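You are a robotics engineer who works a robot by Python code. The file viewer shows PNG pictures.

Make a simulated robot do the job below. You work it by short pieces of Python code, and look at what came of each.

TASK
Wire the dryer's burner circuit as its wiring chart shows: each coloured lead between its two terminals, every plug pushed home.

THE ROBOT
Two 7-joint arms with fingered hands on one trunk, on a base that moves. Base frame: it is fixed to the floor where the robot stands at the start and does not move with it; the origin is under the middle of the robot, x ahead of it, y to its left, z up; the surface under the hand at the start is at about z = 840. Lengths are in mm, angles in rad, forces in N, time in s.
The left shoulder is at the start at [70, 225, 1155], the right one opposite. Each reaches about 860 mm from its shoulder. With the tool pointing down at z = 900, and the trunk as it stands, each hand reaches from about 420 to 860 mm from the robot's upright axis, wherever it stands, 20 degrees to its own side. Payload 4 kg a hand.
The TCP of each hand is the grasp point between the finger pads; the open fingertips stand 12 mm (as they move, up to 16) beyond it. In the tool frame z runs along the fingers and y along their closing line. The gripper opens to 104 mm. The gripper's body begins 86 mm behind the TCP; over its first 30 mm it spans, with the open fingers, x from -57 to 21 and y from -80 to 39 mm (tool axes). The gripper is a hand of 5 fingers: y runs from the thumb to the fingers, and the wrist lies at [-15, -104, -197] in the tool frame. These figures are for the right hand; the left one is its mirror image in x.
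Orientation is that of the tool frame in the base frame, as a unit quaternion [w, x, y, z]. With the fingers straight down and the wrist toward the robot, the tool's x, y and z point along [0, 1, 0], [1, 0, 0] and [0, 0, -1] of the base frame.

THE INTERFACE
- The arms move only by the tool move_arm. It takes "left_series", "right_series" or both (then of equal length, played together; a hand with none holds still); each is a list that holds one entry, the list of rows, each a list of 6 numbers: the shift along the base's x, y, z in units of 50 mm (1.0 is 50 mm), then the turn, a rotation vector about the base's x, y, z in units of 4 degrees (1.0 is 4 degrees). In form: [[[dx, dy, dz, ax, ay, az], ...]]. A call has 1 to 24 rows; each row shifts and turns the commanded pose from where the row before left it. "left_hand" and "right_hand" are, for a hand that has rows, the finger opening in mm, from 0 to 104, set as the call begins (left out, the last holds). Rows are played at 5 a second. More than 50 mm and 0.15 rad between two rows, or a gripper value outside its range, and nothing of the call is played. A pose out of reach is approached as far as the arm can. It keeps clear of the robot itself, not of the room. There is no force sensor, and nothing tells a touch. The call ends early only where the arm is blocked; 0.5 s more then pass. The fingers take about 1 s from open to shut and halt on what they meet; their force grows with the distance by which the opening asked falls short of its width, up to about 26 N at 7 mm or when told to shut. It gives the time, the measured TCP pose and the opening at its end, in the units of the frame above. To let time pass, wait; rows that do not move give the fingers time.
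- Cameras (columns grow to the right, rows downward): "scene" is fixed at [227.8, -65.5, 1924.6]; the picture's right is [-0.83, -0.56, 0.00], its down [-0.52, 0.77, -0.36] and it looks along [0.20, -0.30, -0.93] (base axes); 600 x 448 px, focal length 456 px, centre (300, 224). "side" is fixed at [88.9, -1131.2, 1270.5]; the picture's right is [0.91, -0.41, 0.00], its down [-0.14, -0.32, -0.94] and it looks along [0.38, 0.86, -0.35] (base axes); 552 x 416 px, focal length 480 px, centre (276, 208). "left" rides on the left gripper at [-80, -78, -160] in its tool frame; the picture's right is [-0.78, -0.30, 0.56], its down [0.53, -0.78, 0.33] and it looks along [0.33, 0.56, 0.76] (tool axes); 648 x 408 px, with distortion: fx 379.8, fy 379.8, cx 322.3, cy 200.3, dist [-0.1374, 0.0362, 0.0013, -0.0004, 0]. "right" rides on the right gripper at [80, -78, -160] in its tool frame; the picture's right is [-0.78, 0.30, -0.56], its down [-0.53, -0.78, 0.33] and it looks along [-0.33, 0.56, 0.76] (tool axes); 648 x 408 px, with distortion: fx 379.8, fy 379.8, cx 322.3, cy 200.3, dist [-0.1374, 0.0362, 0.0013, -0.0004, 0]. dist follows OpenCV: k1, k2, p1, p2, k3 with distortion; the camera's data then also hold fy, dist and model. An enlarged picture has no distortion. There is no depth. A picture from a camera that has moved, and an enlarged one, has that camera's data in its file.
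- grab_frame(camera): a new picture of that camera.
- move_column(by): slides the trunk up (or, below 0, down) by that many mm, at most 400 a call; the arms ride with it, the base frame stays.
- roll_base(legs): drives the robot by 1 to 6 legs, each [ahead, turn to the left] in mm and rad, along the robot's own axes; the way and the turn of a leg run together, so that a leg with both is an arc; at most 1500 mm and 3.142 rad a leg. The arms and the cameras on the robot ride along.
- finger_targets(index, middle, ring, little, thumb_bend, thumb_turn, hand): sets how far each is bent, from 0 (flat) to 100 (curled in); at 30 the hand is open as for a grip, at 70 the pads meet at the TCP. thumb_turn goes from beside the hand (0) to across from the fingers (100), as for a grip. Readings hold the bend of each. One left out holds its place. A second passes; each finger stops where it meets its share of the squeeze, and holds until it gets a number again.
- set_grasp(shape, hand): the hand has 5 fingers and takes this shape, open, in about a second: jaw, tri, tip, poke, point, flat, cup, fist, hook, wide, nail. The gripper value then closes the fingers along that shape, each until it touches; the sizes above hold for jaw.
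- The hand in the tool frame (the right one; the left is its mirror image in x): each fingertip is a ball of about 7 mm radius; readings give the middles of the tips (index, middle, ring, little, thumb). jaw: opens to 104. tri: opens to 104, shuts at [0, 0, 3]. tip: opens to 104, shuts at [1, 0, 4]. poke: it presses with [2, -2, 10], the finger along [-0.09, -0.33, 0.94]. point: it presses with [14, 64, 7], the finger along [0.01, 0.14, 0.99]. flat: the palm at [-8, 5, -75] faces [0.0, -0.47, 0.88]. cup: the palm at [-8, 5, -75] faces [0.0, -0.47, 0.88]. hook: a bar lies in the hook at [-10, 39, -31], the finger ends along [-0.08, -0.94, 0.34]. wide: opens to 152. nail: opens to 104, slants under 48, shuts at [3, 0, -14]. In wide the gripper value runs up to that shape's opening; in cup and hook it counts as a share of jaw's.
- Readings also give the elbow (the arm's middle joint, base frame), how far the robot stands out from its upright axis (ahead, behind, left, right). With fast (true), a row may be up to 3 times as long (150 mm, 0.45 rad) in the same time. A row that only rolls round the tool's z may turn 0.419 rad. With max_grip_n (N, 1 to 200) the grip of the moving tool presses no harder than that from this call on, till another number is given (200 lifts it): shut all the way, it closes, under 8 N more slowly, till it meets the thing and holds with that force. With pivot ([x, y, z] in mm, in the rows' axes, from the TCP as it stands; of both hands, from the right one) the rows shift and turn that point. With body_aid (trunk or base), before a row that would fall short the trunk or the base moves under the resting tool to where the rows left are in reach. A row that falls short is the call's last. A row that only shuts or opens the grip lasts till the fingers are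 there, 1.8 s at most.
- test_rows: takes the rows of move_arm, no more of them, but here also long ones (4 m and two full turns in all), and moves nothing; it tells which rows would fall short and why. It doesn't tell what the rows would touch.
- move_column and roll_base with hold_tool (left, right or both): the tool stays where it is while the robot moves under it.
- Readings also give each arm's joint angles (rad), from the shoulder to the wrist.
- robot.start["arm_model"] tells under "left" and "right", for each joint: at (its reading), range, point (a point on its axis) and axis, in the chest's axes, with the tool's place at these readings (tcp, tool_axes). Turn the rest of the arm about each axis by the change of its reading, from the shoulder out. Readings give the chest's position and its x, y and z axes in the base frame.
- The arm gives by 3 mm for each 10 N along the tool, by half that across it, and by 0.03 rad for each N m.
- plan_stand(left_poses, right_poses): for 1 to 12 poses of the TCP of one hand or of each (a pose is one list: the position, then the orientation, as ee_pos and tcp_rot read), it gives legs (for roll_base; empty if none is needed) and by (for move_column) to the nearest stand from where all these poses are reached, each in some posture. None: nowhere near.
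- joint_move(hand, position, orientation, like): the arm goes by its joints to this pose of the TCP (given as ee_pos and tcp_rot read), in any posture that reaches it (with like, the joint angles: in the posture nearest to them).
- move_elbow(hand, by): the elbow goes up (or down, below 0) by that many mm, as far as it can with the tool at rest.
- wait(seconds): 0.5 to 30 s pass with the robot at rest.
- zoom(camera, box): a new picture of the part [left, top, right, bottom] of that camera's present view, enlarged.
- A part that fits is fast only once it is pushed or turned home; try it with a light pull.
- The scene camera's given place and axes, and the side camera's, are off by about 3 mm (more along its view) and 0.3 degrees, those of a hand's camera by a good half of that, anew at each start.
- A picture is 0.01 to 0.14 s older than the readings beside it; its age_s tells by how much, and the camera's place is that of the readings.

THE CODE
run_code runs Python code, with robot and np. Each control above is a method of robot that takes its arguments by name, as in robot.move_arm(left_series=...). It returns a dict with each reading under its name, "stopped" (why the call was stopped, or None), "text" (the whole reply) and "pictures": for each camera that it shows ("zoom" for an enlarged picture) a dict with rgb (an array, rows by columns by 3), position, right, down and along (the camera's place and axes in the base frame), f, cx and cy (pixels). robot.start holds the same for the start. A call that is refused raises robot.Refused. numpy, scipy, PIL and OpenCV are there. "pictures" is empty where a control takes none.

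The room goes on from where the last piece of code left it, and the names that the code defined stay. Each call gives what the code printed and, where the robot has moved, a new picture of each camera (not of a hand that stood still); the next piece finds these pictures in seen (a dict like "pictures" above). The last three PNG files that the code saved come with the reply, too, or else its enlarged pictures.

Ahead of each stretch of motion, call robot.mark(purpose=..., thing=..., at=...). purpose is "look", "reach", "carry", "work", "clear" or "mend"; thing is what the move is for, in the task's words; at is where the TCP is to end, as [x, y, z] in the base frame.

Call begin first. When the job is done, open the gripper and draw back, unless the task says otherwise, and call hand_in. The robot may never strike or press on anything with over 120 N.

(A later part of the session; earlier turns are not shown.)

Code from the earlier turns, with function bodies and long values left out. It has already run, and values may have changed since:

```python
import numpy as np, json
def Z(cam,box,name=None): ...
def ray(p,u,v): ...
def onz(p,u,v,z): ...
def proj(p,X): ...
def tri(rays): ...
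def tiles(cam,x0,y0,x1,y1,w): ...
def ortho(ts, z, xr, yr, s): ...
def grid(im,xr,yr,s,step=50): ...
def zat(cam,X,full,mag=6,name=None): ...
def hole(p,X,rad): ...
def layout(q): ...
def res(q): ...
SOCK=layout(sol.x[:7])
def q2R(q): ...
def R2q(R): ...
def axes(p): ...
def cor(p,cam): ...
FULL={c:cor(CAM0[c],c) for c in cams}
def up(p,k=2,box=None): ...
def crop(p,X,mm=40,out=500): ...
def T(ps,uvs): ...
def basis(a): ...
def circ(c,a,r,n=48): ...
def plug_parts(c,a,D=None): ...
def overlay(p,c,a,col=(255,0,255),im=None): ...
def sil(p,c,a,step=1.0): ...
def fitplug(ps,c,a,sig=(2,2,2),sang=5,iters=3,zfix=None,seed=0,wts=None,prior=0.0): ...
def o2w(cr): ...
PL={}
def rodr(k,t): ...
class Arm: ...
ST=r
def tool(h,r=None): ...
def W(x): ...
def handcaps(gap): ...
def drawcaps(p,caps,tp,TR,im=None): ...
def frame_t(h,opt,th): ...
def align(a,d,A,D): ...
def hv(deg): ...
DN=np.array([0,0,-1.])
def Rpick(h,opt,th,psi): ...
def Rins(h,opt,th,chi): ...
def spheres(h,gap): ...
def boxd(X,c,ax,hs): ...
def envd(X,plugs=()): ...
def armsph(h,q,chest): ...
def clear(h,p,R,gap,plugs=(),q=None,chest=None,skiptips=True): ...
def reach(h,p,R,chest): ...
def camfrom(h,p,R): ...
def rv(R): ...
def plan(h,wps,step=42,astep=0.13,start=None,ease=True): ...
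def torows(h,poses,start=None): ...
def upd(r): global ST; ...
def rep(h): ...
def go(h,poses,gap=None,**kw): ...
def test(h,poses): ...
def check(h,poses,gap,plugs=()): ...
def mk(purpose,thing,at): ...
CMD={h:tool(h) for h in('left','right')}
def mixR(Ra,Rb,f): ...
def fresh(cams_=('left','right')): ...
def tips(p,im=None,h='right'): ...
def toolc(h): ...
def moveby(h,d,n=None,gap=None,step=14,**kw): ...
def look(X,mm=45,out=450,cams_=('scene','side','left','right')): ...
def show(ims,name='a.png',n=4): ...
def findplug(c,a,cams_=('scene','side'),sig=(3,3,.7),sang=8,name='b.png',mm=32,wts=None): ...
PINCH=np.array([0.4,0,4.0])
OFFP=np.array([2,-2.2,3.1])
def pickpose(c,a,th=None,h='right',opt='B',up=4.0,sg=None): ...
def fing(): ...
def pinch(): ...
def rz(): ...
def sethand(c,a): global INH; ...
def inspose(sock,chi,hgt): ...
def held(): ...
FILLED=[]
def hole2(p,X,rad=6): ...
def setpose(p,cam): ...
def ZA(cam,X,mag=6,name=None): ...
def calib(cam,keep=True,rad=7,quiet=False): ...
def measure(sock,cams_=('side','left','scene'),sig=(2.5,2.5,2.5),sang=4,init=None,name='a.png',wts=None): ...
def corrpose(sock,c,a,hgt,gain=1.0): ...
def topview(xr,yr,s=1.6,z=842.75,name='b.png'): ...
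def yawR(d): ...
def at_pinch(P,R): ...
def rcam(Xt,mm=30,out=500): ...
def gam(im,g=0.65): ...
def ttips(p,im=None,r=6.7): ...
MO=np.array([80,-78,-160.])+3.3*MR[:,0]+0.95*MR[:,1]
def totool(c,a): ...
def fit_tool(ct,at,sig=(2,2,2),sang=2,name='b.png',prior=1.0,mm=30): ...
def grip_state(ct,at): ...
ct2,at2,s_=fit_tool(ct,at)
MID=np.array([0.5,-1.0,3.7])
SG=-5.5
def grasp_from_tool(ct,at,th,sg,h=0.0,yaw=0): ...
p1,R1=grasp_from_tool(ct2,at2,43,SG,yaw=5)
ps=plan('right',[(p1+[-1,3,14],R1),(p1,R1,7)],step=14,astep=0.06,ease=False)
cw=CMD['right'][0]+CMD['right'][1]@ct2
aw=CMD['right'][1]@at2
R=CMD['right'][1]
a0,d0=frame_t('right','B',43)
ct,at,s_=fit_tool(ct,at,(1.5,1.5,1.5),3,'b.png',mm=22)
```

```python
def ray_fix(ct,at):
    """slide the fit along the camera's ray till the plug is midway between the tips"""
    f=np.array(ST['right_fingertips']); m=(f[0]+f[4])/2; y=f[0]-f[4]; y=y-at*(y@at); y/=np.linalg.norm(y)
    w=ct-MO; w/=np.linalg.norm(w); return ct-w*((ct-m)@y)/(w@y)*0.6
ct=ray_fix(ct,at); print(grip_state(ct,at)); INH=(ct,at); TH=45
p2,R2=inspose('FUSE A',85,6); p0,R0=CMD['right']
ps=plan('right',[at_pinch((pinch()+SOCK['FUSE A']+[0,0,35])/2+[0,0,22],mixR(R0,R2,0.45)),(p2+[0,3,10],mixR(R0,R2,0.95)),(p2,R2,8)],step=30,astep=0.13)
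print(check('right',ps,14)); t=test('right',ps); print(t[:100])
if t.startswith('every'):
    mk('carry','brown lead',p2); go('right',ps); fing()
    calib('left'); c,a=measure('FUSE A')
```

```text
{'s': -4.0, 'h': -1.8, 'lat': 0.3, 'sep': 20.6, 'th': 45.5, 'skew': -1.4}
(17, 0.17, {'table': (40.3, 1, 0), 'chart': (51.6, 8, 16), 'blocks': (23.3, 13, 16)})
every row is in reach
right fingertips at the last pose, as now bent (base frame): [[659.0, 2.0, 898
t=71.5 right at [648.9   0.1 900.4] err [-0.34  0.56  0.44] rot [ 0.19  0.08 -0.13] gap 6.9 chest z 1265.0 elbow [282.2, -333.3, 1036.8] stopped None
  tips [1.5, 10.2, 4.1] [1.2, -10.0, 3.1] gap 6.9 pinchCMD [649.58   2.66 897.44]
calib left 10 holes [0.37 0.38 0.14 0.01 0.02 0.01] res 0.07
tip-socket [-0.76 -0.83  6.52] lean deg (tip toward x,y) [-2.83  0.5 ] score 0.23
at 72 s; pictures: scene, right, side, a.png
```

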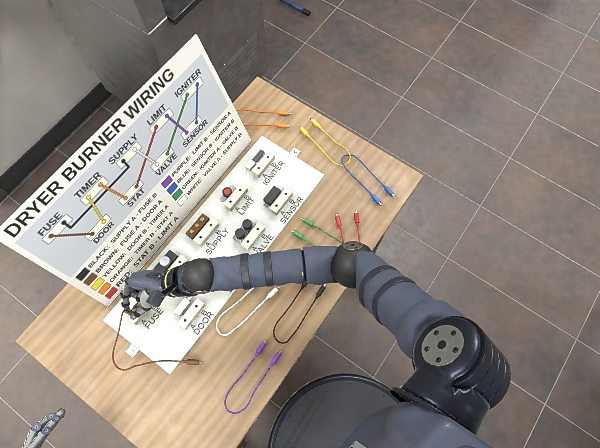

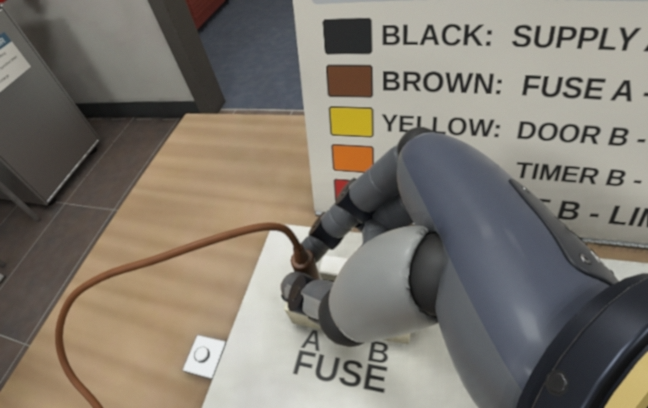

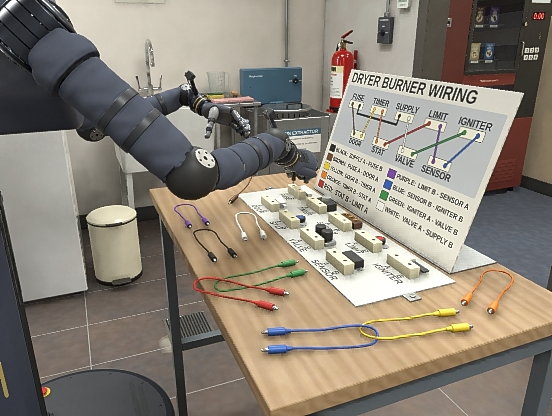

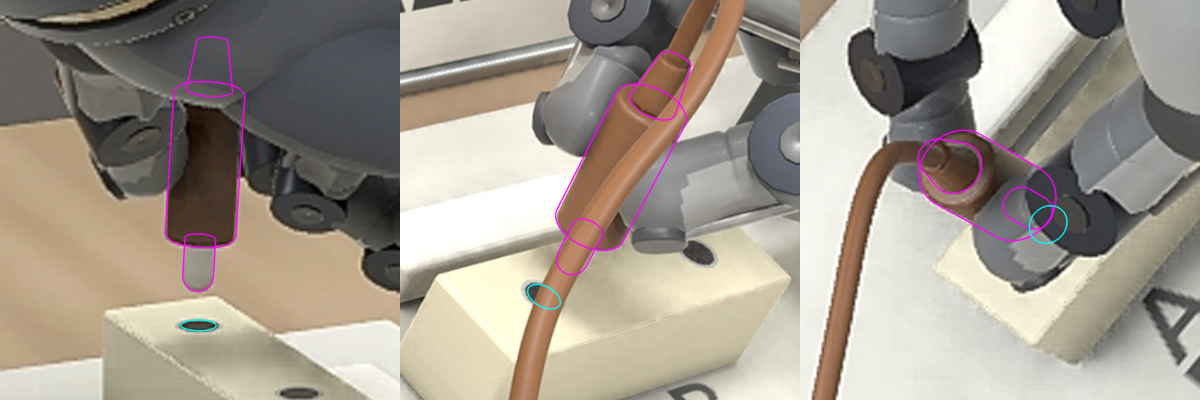

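```python
p,R=corrpose('FUSE A',c,a,1.5); p3,R3=corrpose('FUSE A',c,a,-2.3)
mk('work','brown lead',p3+[0,0,-8])
go('right',[(p,R),(p3,R3)]); fing()
def status(sock,zguess,cams_=('side','left','scene'),name='a.png'):
    global ct,at
    c,a=measure(sock,cams_,sig=(.8,.8,1.5),sang=2,init=(SOCK[sock]+[0,0,22.3+zguess],DN),name=name)
    ct,at,s_=fit_tool(ct,at,(.7,.7,.7),2,'b.png',mm=22); print(grip_state(ct,at),ct)
    return c,a
c,a=status('FUSE A',-2.3)
moveby('right',[0,0,-2.5],1); fing(); c,a=status('FUSE A',-3.5)
```

```text
t=72.6 right at [648.3   1.6 892.2] err [-0.36  0.99  1.07] rot [ 0.14 -0.22  0.04] gap 7.3 chest z 1265.0 elbow [277.2, -329.6, 1028.8] stopped None
  tips [1.5, 10.2, 4.1] [1.2, -10.0, 3.1] gap 7.3 pinchCMD [649.12   3.7  888.6 ]
tip-socket [ 0.12  0.11 -1.22] lean deg (tip toward x,y) [0.09 0.73] score 0.21
{'s': -3.7, 'h': -1.6, 'lat': -0.0, 'sep': 20.2, 'th': 43.4, 'skew': -2.4} [-2.41  0.06  5.19]
t=73.1 right at [648.2   0.9 890.4] err [-0.46  0.29  1.77] rot [ 0.21 -0.3   0.02] gap 7.3 chest z 1265.0 elbow [273.7, -330.2, 1027.6] stopped None
  tips [1.5, 10.2, 4.1] [2.1, -11.3, 2.8] gap 7.3 pinchCMD [649.12   3.7  886.1 ]
tip-socket [ 0.19  0.74 -2.13] lean deg (tip toward x,y) [1.   1.94] score 0.19
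{'s': -4.1, 'h': -1.8, 'lat': 1.0, 'sep': 21.5, 'th': 44.0, 'skew': -2.9} [-2.33  0.24  5.19]
at 73 s; pictures: scene, right, side, a.png, b.png
```

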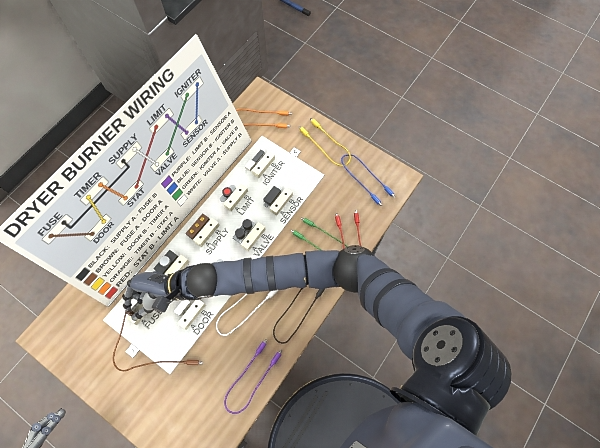

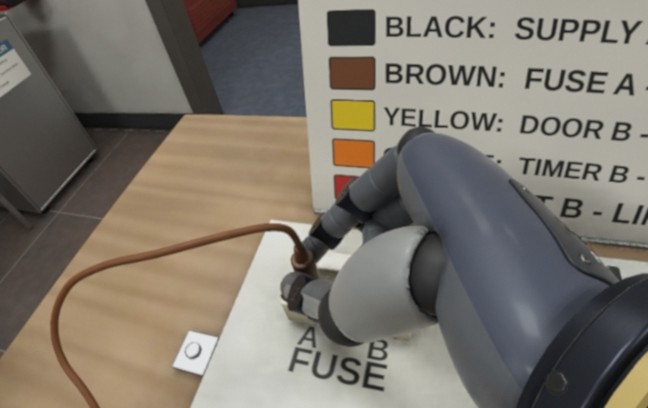

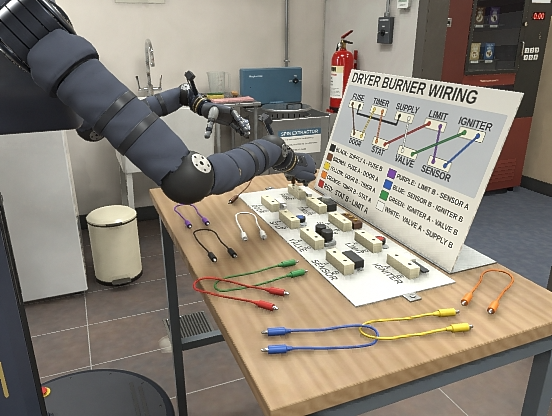

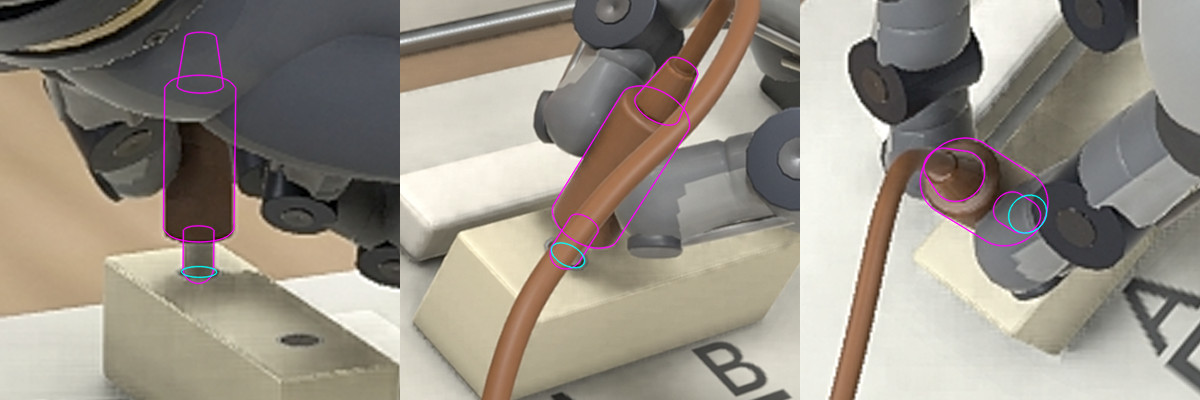

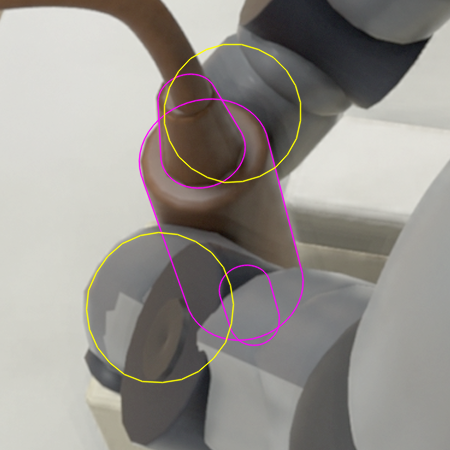

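```python
for i in range(3):
    moveby('right',[0,0.3 if i==0 else 0,-1.5],1); fing(); c,a=status('FUSE A',(c+a*22.3-SOCK['FUSE A'])[2]-1)
    g=grip_state(ct,at)
    if abs(g['h'])>3 or g['s']>-1.5 or np.degrees(np.linalg.norm(a[:2]))>5.5: break
```

```text
t=73.7 right at [647.6  -0.9 890.3] err [-1.06 -1.81  3.17] rot [ 0.13 -0.43  0.13] gap 7.6 chest z 1264.1 elbow [274.4, -330.4, 1028.1] stopped None
  tips [1.5, 10.2, 4.1] [2.1, -11.3, 2.8] gap 7.6 pinchCMD [649.12   4.   884.6 ]
tip-socket [ 0.24  0.24 -2.94] lean deg (tip toward x,y) [0.82 0.97] score 0.18
{'s': -4.2, 'h': -1.8, 'lat': 0.8, 'sep': 21.5, 'th': 44.2, 'skew': -3.3} [-2.45  0.05  5.22]
t=74.6 right at [648.1   0.9 888.2] err [-0.56 -0.01  2.57] rot [ 0.31 -0.47  0.21] gap 8.7 chest z 1264.1 elbow [280.3, -325.8, 1029.6] stopped None
  tips [1.5, 10.2, 4.1] [0.7, -11.0, 1.9] gap 8.7 pinchCMD [649.12   4.   883.1 ]
tip-socket [-0.2   0.05 -3.81] lean deg (tip toward x,y) [-0.29 -0.57] score 0.17
{'s': -4.1, 'h': -1.0, 'lat': 0.4, 'sep': 21.3, 'th': 45.0, 'skew': -3.4} [-2.47 -0.1   5.24]
t=75.0 right at [647.8   0.9 887.8] err [-0.86 -0.01  3.67] rot [ 0.31 -0.47  0.21] gap 8.8 chest z 1264.1 elbow [276.3, -329.3, 1028.1] stopped None
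  tips [1.5, 10.2, 4.1] [0.7, -11.0, 1.9] gap 8.8 pinchCMD [649.12   4.   881.6 ]
tip-socket [-0.3   0.01 -4.35] lean deg (tip toward x,y) [-0.08 -0.48] score 0.17
{'s': -4.1, 'h': -1.0, 'lat': 0.4, 'sep': 21.3, 'th': 45.1, 'skew': -3.4} [-2.48 -0.07  5.23]
at 75 s; pictures: scene, side, a.png, b.png
```

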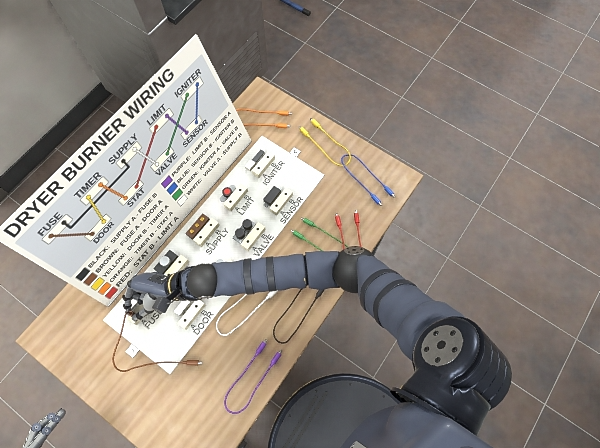

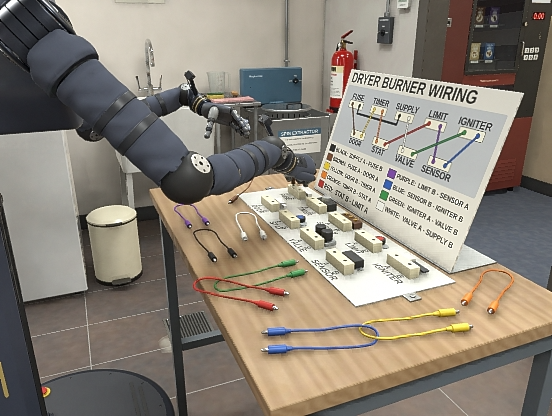

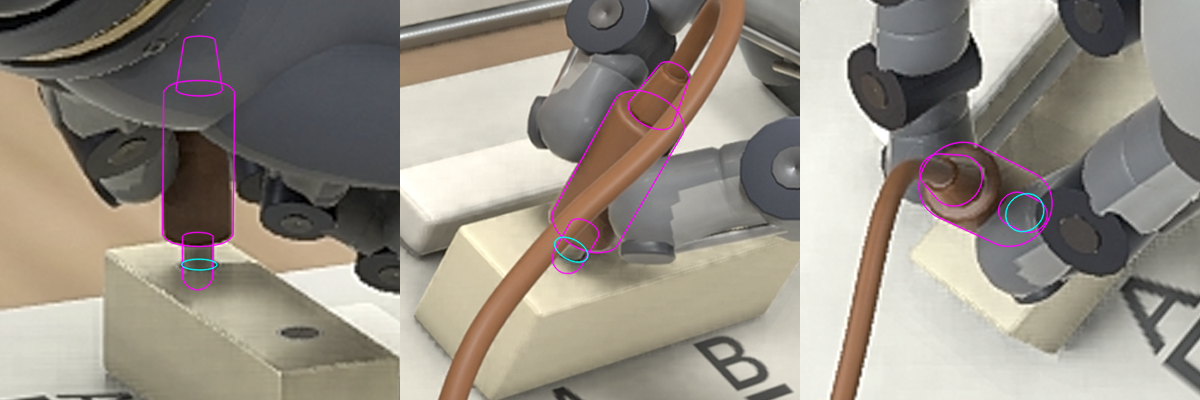

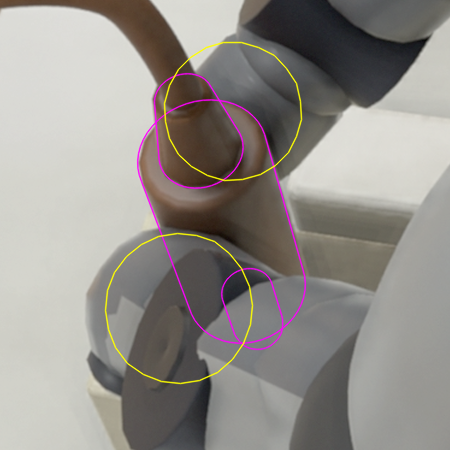

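```python
for i in range(4):
    moveby('right',[0,0,-1.8],1); fing(); c,a=status('FUSE A',(c+a*22.3-SOCK['FUSE A'])[2]-1)
    g=grip_state(ct,at)
    if abs(g['h'])>3 or g['s']>-1.5 or np.degrees(np.linalg.norm(a[:2]))>5.5 or (c+a*22.3-SOCK['FUSE A'])[2]<-8.8: break
```

```text
t=75.8 right at [649.3   1.5 888.5] err [0.64 0.59 6.17] rot [ 0.27 -0.5   0.29] gap 8.8 chest z 1264.1 elbow [276.3, -329.3, 1028.1] stopped None
  tips [1.5, 10.2, 4.1] [1.1, -11.7, 1.5] gap 8.8 pinchCMD [649.12   4.   879.8 ]
tip-socket [-0.2  -0.1  -4.94] lean deg (tip toward x,y) [-0.39 -1.22] score 0.16
{'s': -4.2, 'h': -1.0, 'lat': 0.8, 'sep': 22.1, 'th': 45.5, 'skew': -4.2} [-2.34 -0.12  5.11]
t=76.4 right at [647.6   1.9 887.1] err [-1.06  0.99  6.57] rot [ 0.45 -0.47  0.22] gap 8.8 chest z 1263.8 elbow [278.4, -327.2, 1026.2] stopped None
  tips [2.7, 9.8, 4.6] [1.7, -12.4, 3.2] gap 8.8 pinchCMD [649.12   4.   878.  ]
tip-socket [ 0.08  0.8  -5.43] lean deg (tip toward x,y) [ 0.55 -1.95] score 0.16
{'s': -4.0, 'h': -2.1, 'lat': 1.0, 'sep': 22.3, 'th': 47.0, 'skew': -2.4} [-2.19 -0.14  5.2 ]
t=77.2 right at [647.4   1.3 886. ] err [-1.26  0.39  7.27] rot [ 0.45 -0.62  0.16] gap 8.9 chest z 1263.8 elbow [274.3, -328.2, 1027.5] stopped None
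  tips [2.7, 9.8, 4.6] [1.7, -12.4, 3.2] gap 8.9 pinchCMD [649.12   4.   876.2 ]
tip-socket [ 0.01  0.88 -5.82] lean deg (tip toward x,y) [ 0.37 -1.02] score 0.15
{'s': -3.9, 'h': -2.1, 'lat': 1.1, 'sep': 22.3, 'th': 46.7, 'skew': -2.1} [-2.03 -0.04  5.17]
t=77.9 right at [648.1  -0.6 883.3] err [-0.56 -1.51  6.37] rot [ 0.38 -0.55  0.19] gap 8.9 chest z 1263.8 elbow [276.1, -331.4, 1025.6] stopped None
  tips [2.7, 9.8, 4.6] [2.0, -11.8, 3.0] gap 8.9 pinchCMD [649.12   4.   874.4 ]
tip-socket [-0.38  0.05 -4.25] lean deg (tip toward x,y) [-0.84 -0.13] score 0.12
{'s': -4.2, 'h': -2.3, 'lat': 0.8, 'sep': 21.7, 'th': 45.9, 'skew': -2.5} [-2.24 -0.14  5.12]
at 78 s; pictures: scene, right, side, a.png, b.png
```

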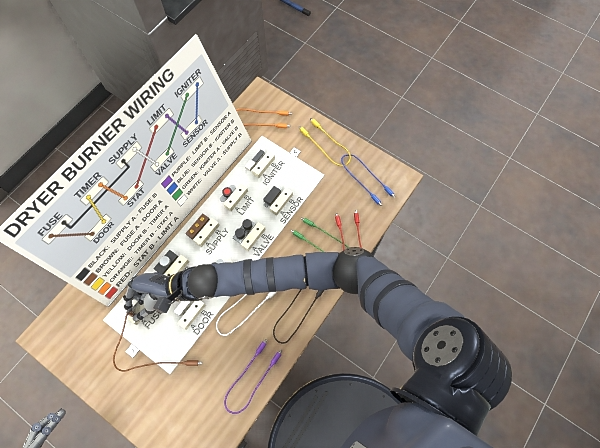

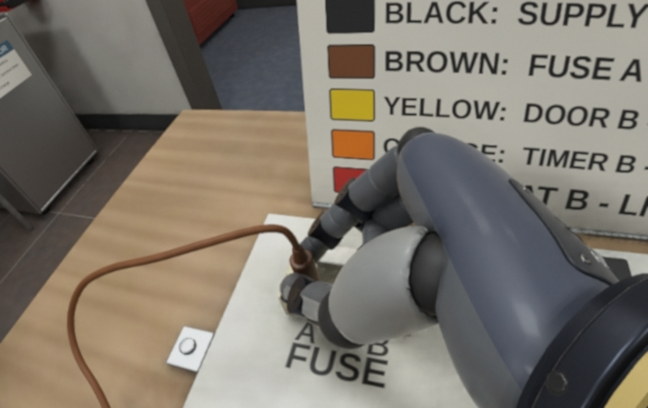

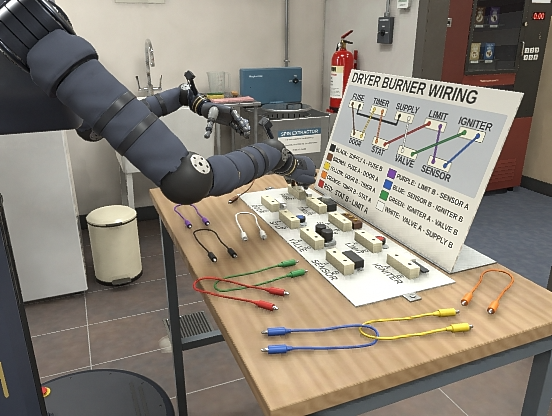

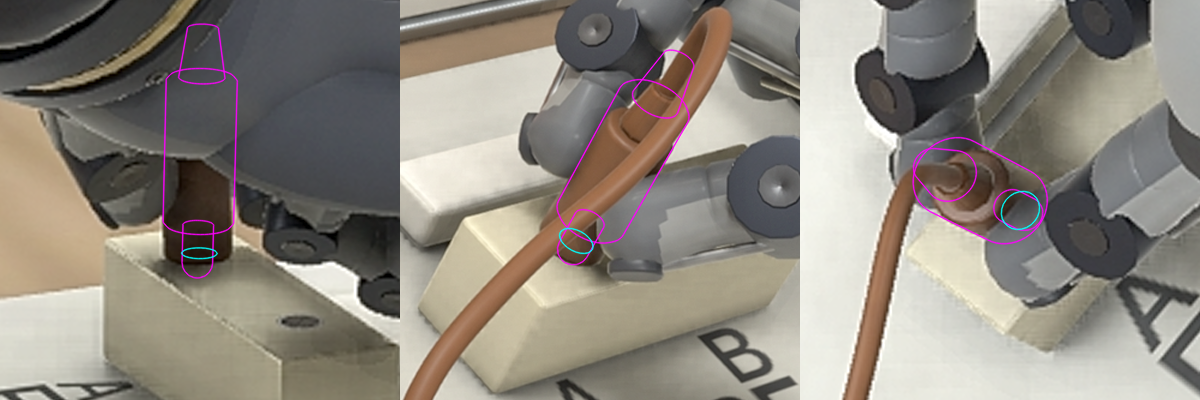

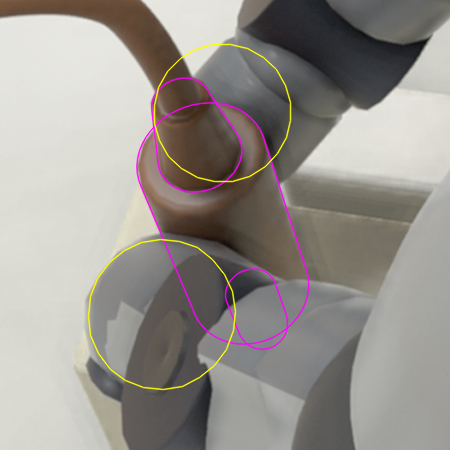

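```python
moveby('right',[0,0,9.7],3); fing()
c,a=measure('FUSE A',sig=(.5,.5,1.2),sang=1.5,init=(SOCK['FUSE A']+[0,0,13],DN))
```

```text
t=78.8 right at [648.3  -0.  884.7] err [-0.36 -0.91 -1.93] rot [ 0.03 -0.17  0.15] gap 8.6 chest z 1265.2 elbow [275.2, -330.6, 1026.5] stopped None
  tips [1.0, 8.3, 3.7] [-0.1, -12.2, 2.6] gap 8.6 pinchCMD [649.12   4.   884.1 ]
tip-socket [-0.13 -0.2  -9.32] lean deg (tip toward x,y) [2.62 0.72] score 0.15
at 79 s; pictures: scene, side, a.png
```

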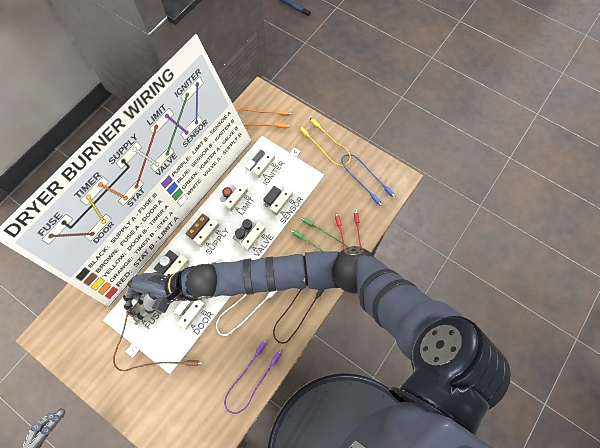

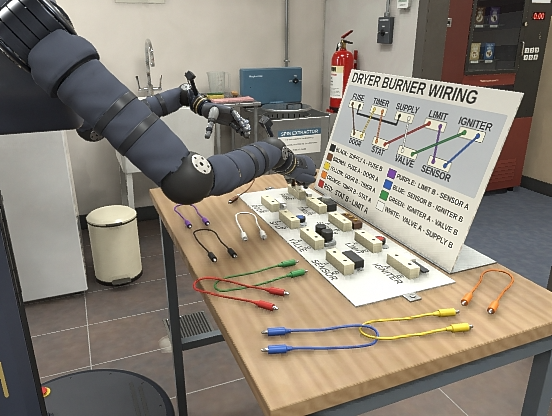

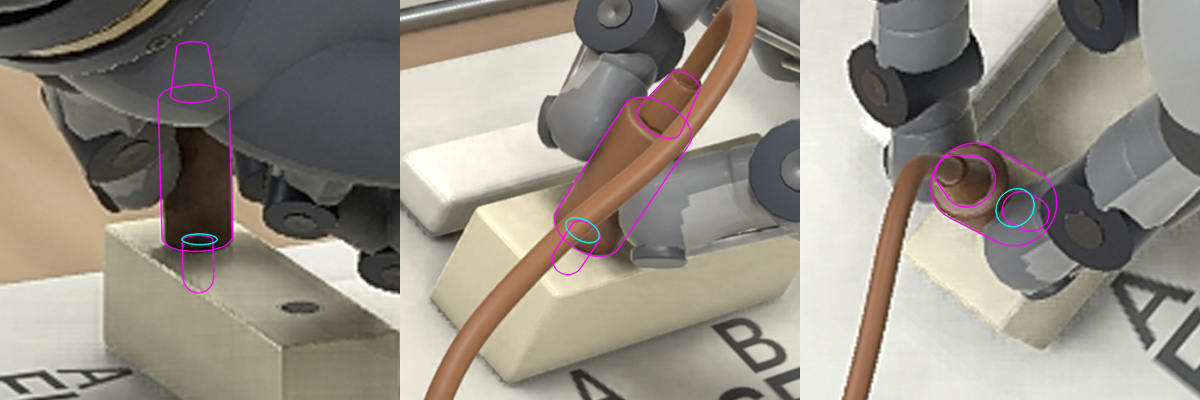

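```python
FILLED.append('FUSE A')
c=onz(FULL['scene'],194,363,843); t_=onz(FULL['scene'],202,364.5,843); print(c,t_)
PL['brown2']=findplug(c,(t_-c),('scene','left'),(3,3,2),10,'a.png',mm=45)
ch=np.array(ST['chest position'])
for pos in[(465,10),(430,-150),(430,-320),(430,-500)]:
    print(pos)
    for h,opt,th in[('right','B',38),('right','B',90),('right','A',48),('right','A',90),('left','B',38),('left','A',48)]:
        s=''
        for psi in range(-180,180,20):
            R=Rpick(h,opt,th,psi); p=np.r_[pos,845]-R@PINCH; b=reach(h,p,R,ch)
            cl=clear(h,p,R,24,(),None if b is None else b[1],ch); m=min(cl['blocks'][0],cl['chart'][0])
            if b is not None and b[0]>0.08: s+=f"{psi}{'' if m>3 else 'x'} "
        print('  ',h,opt,th,s)
```

```text
[472.3   10.19 843.  ] [455.19   2.53 843.  ]
plug [474.71  12.04 844.6 ] az -145.5 el -6.1 score 0.23
(465, 10)
   right B 38 -80 -60 -40 -20 0 20 40 60 80x 
   right B 90 -160 -140 -120 -100 -80 -60 -40 -20 0 20 40 60 80 
   right A 48 -180 0 20 40 60 80 100 120x 140x 160 
   right A 90 -180 -160 -140 -120 -100 20 40 60 80 100 120 140 160 
   left B 38 -80 -60 -40 -20 0 20 40 60 80 
   left A 48 -180 -160 -140 -120 -100 -80 -60 -40 -20 0 
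(430, -150)
   right B 38 -120 -100 -80 -60 -40 -20 0 20 40 60 80 
   right B 90 -160 -140 -120 -100 -80 -60 -40 -20 0 20 40 60 80 
   right A 48 -180 -160 -140 -20 0 20 40 60 80 100 120 140 160 
   right A 90 -180 -160 -140 -120 -100 20 40 60 80 100 120 140 160 
   left B 38 -80 -60 -40 -20 0 20 40 
   left A 48 -180 -160 -140 -120 -100 -80 -60 -40 
(430, -320)
   right B 38 -160x -140 -120 -100 -80 -60 -40 -20 0 20 40 60 
   right B 90 -180 -160 -140 -120 -100 -80 -60 -40 -20 0 20 40 60 80 160 
   right A 48 -180 -160 -120 -100 -40 -20 0 20 40 60 80 100 120 140 160x 
   right A 90 -180 -160 -140 -120 -100 -20 0 20 40 60 80 100 120 140 160 
   left B 38 -60 -40 -20 
   left A 48 -120 -100 
(430, -500)
   right B 38 -180x -160x -140x -120 -100 -80 -60 -40 -20 0 20 
   right B 90 -180 -160 -140 -120 -100 -80 -60 -40 -20 0 20 40 60 80 100 120 140 160 
   right A 48 -100 -80 -60 -40 -20 0 20 40 60 80 100 120 
   right A 90 -180 -160 -140 -120 -100 -80 -60 -40 -20 0 20 40 60 80 100 120 140 160 
   left B 38 
   left A 48
at 79 s; pictures: a.png
```

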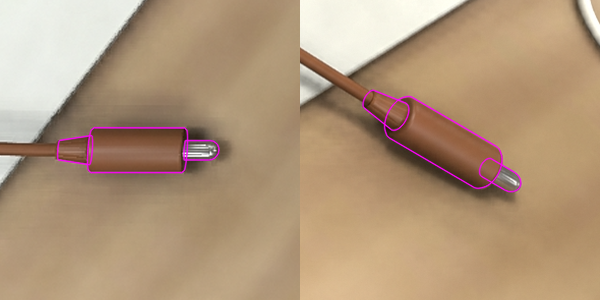

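```python
c,a=PL['brown2']
def grasp_world(c,a,th,sg,h=0.0,yaw=0,opt='B'):
    a=np.array(a,float); dw=DN-a*(DN@a); dw/=np.linalg.norm(dw)
    R2=rodr(-dw,np.radians(yaw))@align(*frame_t('right',opt,th),a,dw); return c+a*sg-dw*h-R2@MID+OFFP,R2
for dz in(0,-80,-160):
  for th in(50,55,60,65):
    s=f'dz {dz} th {th}: '
    for yw in(0,10,20,30):
        p,R=grasp_world(c,a,th,-5,yaw=yw); b=reach('right',p,R,ch+[0,0,dz])
        s+=f" yaw{yw} {'--' if b is None else round(b[0],2)}"
    print(s, clear('right',p,R,24,['FUSE A']))
for th in(55,60,65):
    s=f'th {th}'
    for chi in(0,20,40,60,80):
        R=Rins('right','B',th,chi); p=SOCK['DOOR A']+[0,0,18]-R@PINCH; b=reach('right',p,R,ch)
        cl=clear('right',p,R,24,['FUSE A'],None if b is None else b[1],ch); m=min(cl.items(),key=lambda x:x[1][0])
        s+=f"|{chi:3d} {'--  ' if b is None else '%.2f'%b[0]} {m[0][:2]}{m[1][0]:4.0f}/{m[1][1]:<2d}"
    print(s)
```

```text
dz 0 th 50:  yaw0 0.03 yaw10 0.04 yaw20 0.1 yaw30 0.13 {'table': (9.7, 1), 'chart': (187.4, 2), 'blocks': (39.7, 1), 'plugs': (103.1, 2)}
dz 0 th 55:  yaw0 0.07 yaw10 -- yaw20 0.14 yaw30 0.15 {'table': (10.6, 1), 'chart': (188.7, 2), 'blocks': (39.4, 1), 'plugs': (103.8, 2)}
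dz 0 th 60:  yaw0 -- yaw10 0.15 yaw20 0.16 yaw30 0.17 {'table': (11.6, 1), 'chart': (190.1, 2), 'blocks': (38.2, 8), 'plugs': (104.6, 2)}
dz 0 th 65:  yaw0 0.15 yaw10 0.17 yaw20 0.17 yaw30 0.18 {'table': (12.4, 1), 'chart': (191.5, 2), 'blocks': (36.7, 8), 'plugs': (105.5, 2)}
dz -80 th 50:  yaw0 -- yaw10 -- yaw20 -- yaw30 -- {'table': (9.7, 1), 'chart': (187.4, 2), 'blocks': (39.7, 1), 'plugs': (103.1, 2)}
dz -80 th 55:  yaw0 -- yaw10 -- yaw20 -- yaw30 -- {'table': (10.6, 1), 'chart': (188.7, 2), 'blocks': (39.4, 1), 'plugs': (103.8, 2)}
dz -80 th 60:  yaw0 -- yaw10 -- yaw20 -- yaw30 0.02 {'table': (11.6, 1), 'chart': (190.1, 2), 'blocks': (38.2, 8), 'plugs': (104.6, 2)}
dz -80 th 65:  yaw0 -- yaw10 -- yaw20 -- yaw30 0.03 {'table': (12.4, 1), 'chart': (191.5, 2), 'blocks': (36.7, 8), 'plugs': (105.5, 2)}
dz -160 th 50:  yaw0 0.02 yaw10 0.06 yaw20 -- yaw30 -- {'table': (9.7, 1), 'chart': (187.4, 2), 'blocks': (39.7, 1), 'plugs': (103.1, 2)}
dz -160 th 55:  yaw0 0.07 yaw10 0.11 yaw20 -- yaw30 -- {'table': (10.6, 1), 'chart': (188.7, 2), 'blocks': (39.4, 1), 'plugs': (103.8, 2)}
dz -160 th 60:  yaw0 0.12 yaw10 0.15 yaw20 -- yaw30 -- {'table': (11.6, 1), 'chart': (190.1, 2), 'blocks': (38.2, 8), 'plugs': (104.6, 2)}
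dz -160 th 65:  yaw0 0.17 yaw10 0.2 yaw20 -- yaw30 -- {'table': (12.4, 1), 'chart': (191.5, 2), 'blocks': (36.7, 8), 'plugs': (105.5, 2)}
th 55|  0 0.21 bl  20/1 | 20 0.35 bl  17/1 | 40 0.45 bl   8/11| 60 0.59 bl   1/13| 80 0.77 bl  -0/13
th 60|  0 0.21 ta  19/14| 20 0.32 bl  15/11| 40 0.38 bl   4/11| 60 0.55 bl  -3/13| 80 0.77 bl  -5/13
th 65|  0 0.20 ta  14/14| 20 0.28 bl  12/11| 40 0.28 bl  -0/11| 60 0.51 bl  -6/13| 80 0.76 bl  -9/13
at 79 s; pictures: none, as the robot has not moved
```

```python
p0,R0=CMD['right']; P0=p0+R0@PINCH
for th,yw in[(60,10),(60,18),(55,18),(55,25),(62,25)]:
    p1,R1=grasp_world(c,a,th,-5,yaw=yw)
    wps=[at_pinch(P0+[0,-14,22],R0),at_pinch([590,-30,955],mixR(R0,R1,0.35)),(p1+[15,0,60],mixR(R0,R1,0.92)),(p1+[0,0,20],R1),(p1,R1)]
    ps=plan('right',wps,step=35)
    print(th,yw,check('right',ps,24,['FUSE A'])[:2],test('right',ps)[:210].replace('\n',' '))
```

```text
60 10 (15, 0.03) every row is in reach right fingertips at the last pose, as now bent (base frame): [[488.0, 5.0, 848.0], [491.0, 26.0, 908.0], [480.0, 18.0, 921.0], [473.0, 14.0, 930.0], [473.0, 20.0, 848.0]]
60 18 (15, 0.04) every row is in reach right fingertips at the last pose, as now bent (base frame): [[489.0, 6.0, 848.0], [489.0, 28.0, 908.0], [479.0, 18.0, 922.0], [472.0, 13.0, 931.0], [472.0, 18.0, 849.0]]
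55 18 (15, 0.03) every row is in reach right fingertips at the last pose, as now bent (base frame): [[489.0, 6.0, 847.0], [492.0, 32.0, 906.0], [483.0, 24.0, 920.0], [476.0, 20.0, 930.0], [472.0, 19.0, 848.0]]
55 25 (15, 0.04) every row is in reach right fingertips at the last pose, as now bent (base frame): [[489.0, 7.0, 848.0], [489.0, 34.0, 906.0], [480.0, 25.0, 920.0], [475.0, 20.0, 930.0], [471.0, 18.0, 848.0]]
62 25 (14, 0.02) every row is in reach right fingertips at the last pose, as now bent (base frame): [[489.0, 7.0, 848.0], [485.0, 28.0, 908.0], [476.0, 17.0, 921.0], [470.0, 11.0, 930.0], [471.0, 18.0, 848.0]]
at 79 s; pictures: scene, side
```

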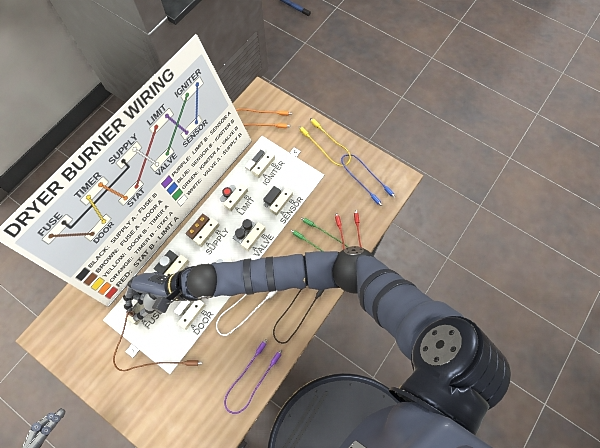

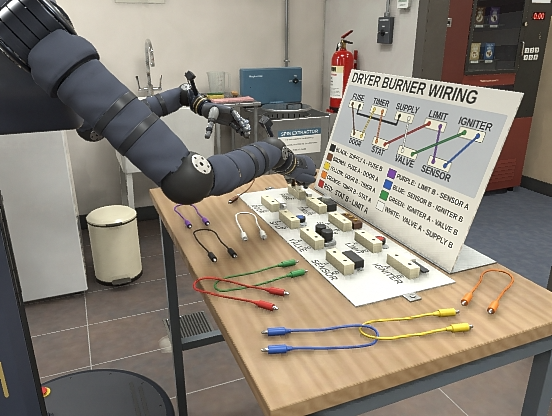

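```python
best=None
for th,yw in[(48,4),(48,10),(52,4),(52,10),(56,6),(56,12),(60,10)]:
    p1,R1=grasp_world(c,a,th,-5,yaw=yw)
    wps=[at_pinch(P0+[0,-14,22],R0),at_pinch([590,-30,955],mixR(R0,R1,0.35)),(p1+[15,0,60],mixR(R0,R1,0.92)),(p1+[0,0,20],R1)]
    t=test('right',plan('right',wps+[(p1-[0,0,3],R1)],step=35)); print(th,yw,t[:90])
    if t.startswith('every'): best=(th,yw); break
if best:
    TH=best[0]
    mk('clear','brown lead',wps[0][0]); moveby('right',[0,0,-2],1,gap=23)
    ps=plan('right',wps,step=35); print(check('right',ps,24,['FUSE A']))
    mk('reach','brown lead',p1); go('right',ps); fing()
    ct,at=totool(c,a); ct2,at2,s_=fit_tool(ct,at); print(grip_state(ct2,at2),s_,'world offset',CMD['right'][1]@(ct2-ct))
```

```text
48 4 right hand would fall short: row 16, 17 (row 16: the arm would meet the robot's body; shor
48 10 right hand would fall short: row 15, 16 (row 15: the arm would meet the robot's body; shor
52 4 every row is in reach
right fingertips at the last pose, as now bent (base frame): [[487.0
t=79.6 right at [648.6  -0.1 885.2] err [-0.06 -1.01  0.57] rot [ 0.07 -0.14  0.07] gap 12.1 chest z 1264.1 elbow [276.4, -327.5, 1026.4] stopped None
(16, 0.04, {'table': (28.7, 1, 15), 'chart': (52.9, 8, 0), 'blocks': (25.0, 13, 0), 'plugs': (3.9, 3, 0)})
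t=83.4 right at [482.2  12.  871.8] err [-0.41 -0.84  0.15] rot [-0.02  0.06 -0.02] gap 22.8 chest z 1262.7 elbow [353.7, -113.0, 1143.2] stopped None
  tips [0.0, 18.4, 4.2] [-0.2, -18.8, 2.5] gap 22.8 pinchCMD [481.24  11.72 868.04]
{'s': -8.6, 'h': 21.9, 'lat': -2.0, 'sep': 37.2, 'th': 50.5, 'skew': -3.9} 0.21585704480917 world offset [-1.73  0.87 -1.57]
at 83 s; pictures: scene, right, side, b.png
```

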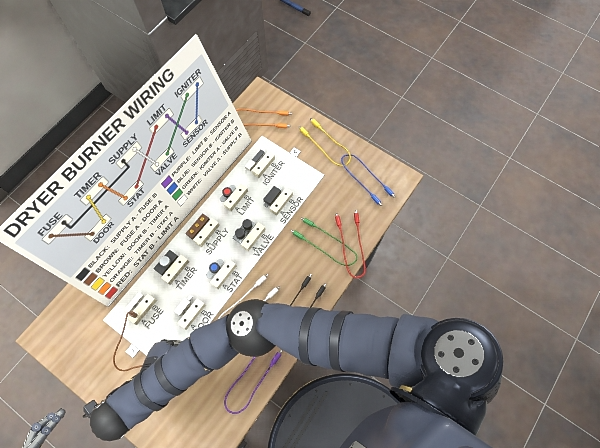

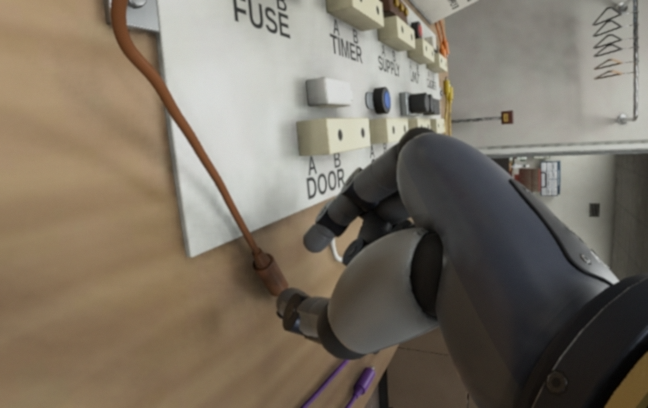

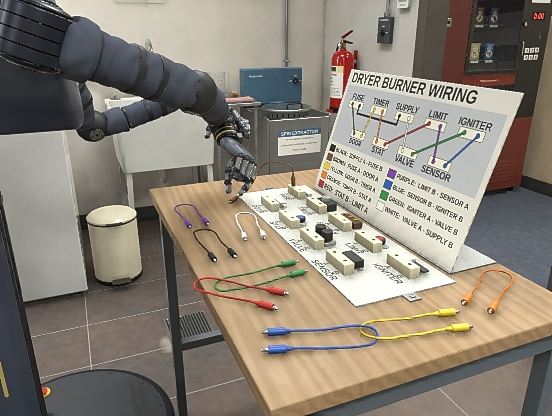

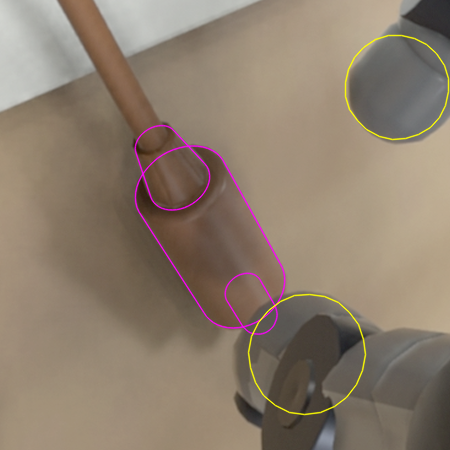

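```python
def seated(sock,cams_=('side','left','scene'),name='a.png'):
    return measure(sock,cams_,sig=(.4,.4,1.5),sang=1.5,init=(SOCK[sock]+[0,0,13.3],DN),name=name)
calib('left'); _=seated('FUSE A')
p1,R1=grasp_from_tool(ct2,at2,52,-5.5,h=0.3,yaw=4)
R1=CMD['right'][1]; cw=CMD['right'][0]+R1@ct2; aw=R1@at2; dw=DN-aw*(DN@aw); dw/=np.linalg.norm(dw)
p1=cw-aw*5.8-dw*0.3-R1@MID
ps=plan('right',[(p1+[0,0,5],R1),(p1,R1,5)],step=10,ease=False); print(test('right',ps)[:60])
go('right',ps); fing()
ct,at,s_=fit_tool(R1.T@(cw-p1),R1.T@aw,(1.5,1.5,1.5),3,mm=25); print(grip_state(ct,at),s_)
```

```text
calib left 3 holes [ 0.03 -0.32  0.01  0.04 -0.01 -0.01] res 0.03
tip-socket [ 0.24  0.09 -9.47] lean deg (tip toward x,y) [2.69 0.96] score 0.37
every row is in reach
right fingertips at the last pose, as 
t=84.2 right at [482.9  13.3 851.1] err [ 1.42 -0.84  0.49] rot [0.15 0.01 0.07] gap 23.2 chest z 1262.8 elbow [348.9, -102.9, 1132.6] stopped None
  tips [0.0, 18.4, 4.2] [-0.8, -18.9, 2.7] gap 23.2 pinchCMD [480.11  13.01 847.  ]
{'s': -5.9, 'h': 1.1, 'lat': -2.4, 'sep': 37.3, 'th': 51.4, 'skew': -4.3} 0.2290499134197124
at 84 s; pictures: scene, right, side, a.png, b.png
```

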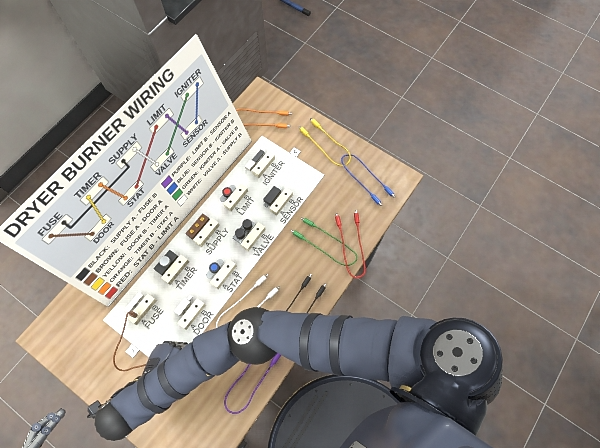

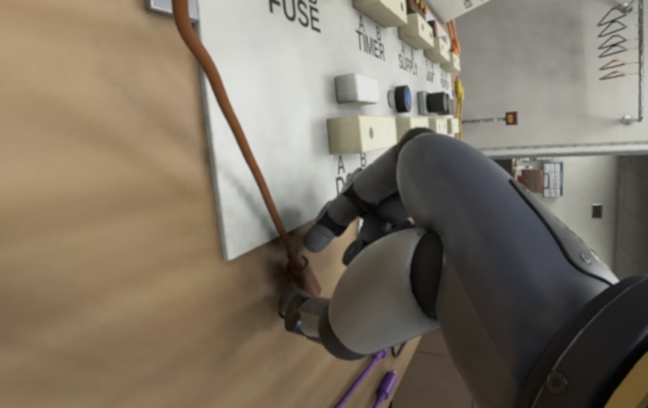

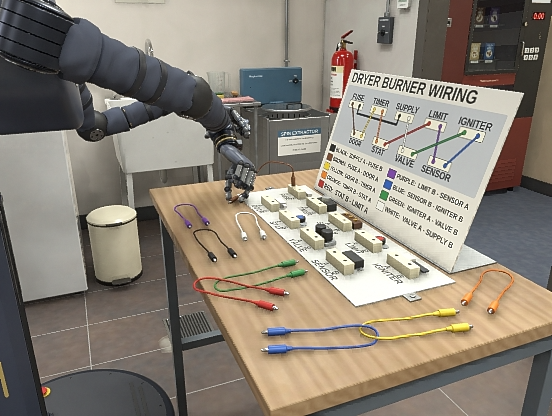

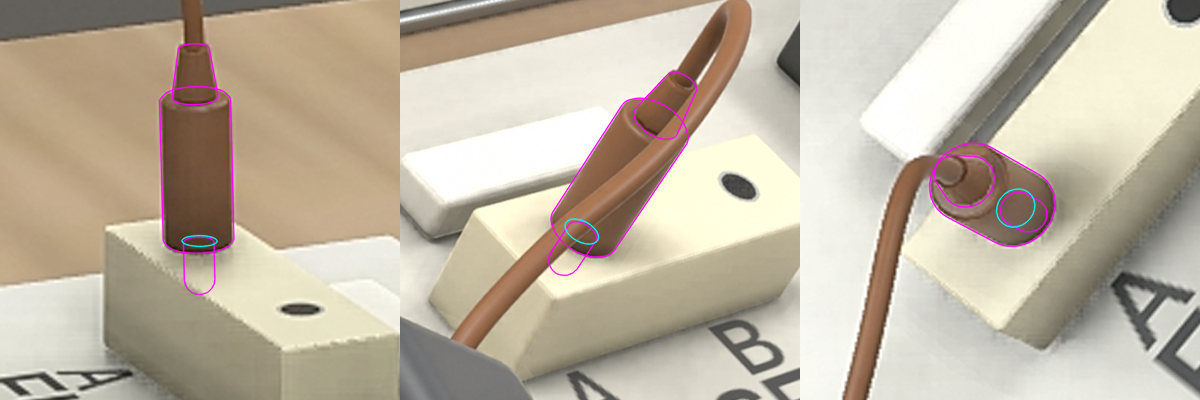

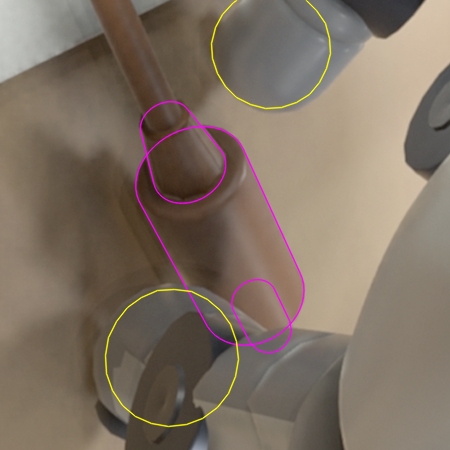

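```python
R=CMD['right'][1]
moveby('right',-R[:,1]*1.4+[0,0,-1.6],1); fing()
moveby('right',[0,0,0],2,gap=0,max_grip_n=5); fing()
a0,d0=frame_t('right','B',52); ct,at,s_=fit_tool(MID+a0*5.5,at,(1.5,1.5,1.5),3,'a.png',mm=22); print(grip_state(ray_fix(ct,at),at),s_)
mk('carry','brown lead',SOCK['DOOR A']+[0,0,30])
moveby('right',[0,0,24],3,gap=0,max_grip_n=12); fing()
ct,at,s_=fit_tool(ct,at,(1.5,1.5,1.5),3,'b.png',mm=22); ct=ray_fix(ct,at); print(grip_state(ct,at),s_)
```

```text
t=84.9 right at [482.   14.6 851.2] err [ 1.39 -0.63  2.2 ] rot [-0.3  -0.15  0.08] gap 24.2 chest z 1262.5 elbow [347.4, -104.4, 1134.3] stopped None
  tips [0.0, 19.1, 4.0] [-0.4, -17.6, 1.9] gap 24.2 pinchCMD [479.24  14.11 845.39]
t=85.8 right at [482.8  14.8 852.8] err [ 2.19 -0.43  3.8 ] rot [-0.52 -0.61  0.06] gap 2.9 chest z 1262.5 elbow [347.4, -99.5, 1135.0] stopped None
  tips [0.3, 16.4, 5.6] [-0.7, -11.3, 2.9] gap 2.9 pinchCMD [479.24  14.11 845.39]
{'s': -7.7, 'h': 0.5, 'lat': -1.4, 'sep': 27.8, 'th': 51.7, 'skew': -4.0} 0.07683903673700722
t=87.3 right at [481.6  16.2 872.8] err [ 0.99  0.97 -0.2 ] rot [ 0.08 -0.13  0.11] gap 0.5 chest z 1264.0 elbow [353.9, -109.6, 1144.9] stopped None
  tips [1.5, 9.8, 5.0] [0.7, -10.1, 3.2] gap 0.5 pinchCMD [479.24  14.11 869.39]
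{'s': -6.0, 'h': 0.1, 'lat': -0.4, 'sep': 20.0, 'th': 52.3, 'skew': -3.2} 0.1313210058840298
at 87 s; pictures: scene, right, side, a.png, b.png
```

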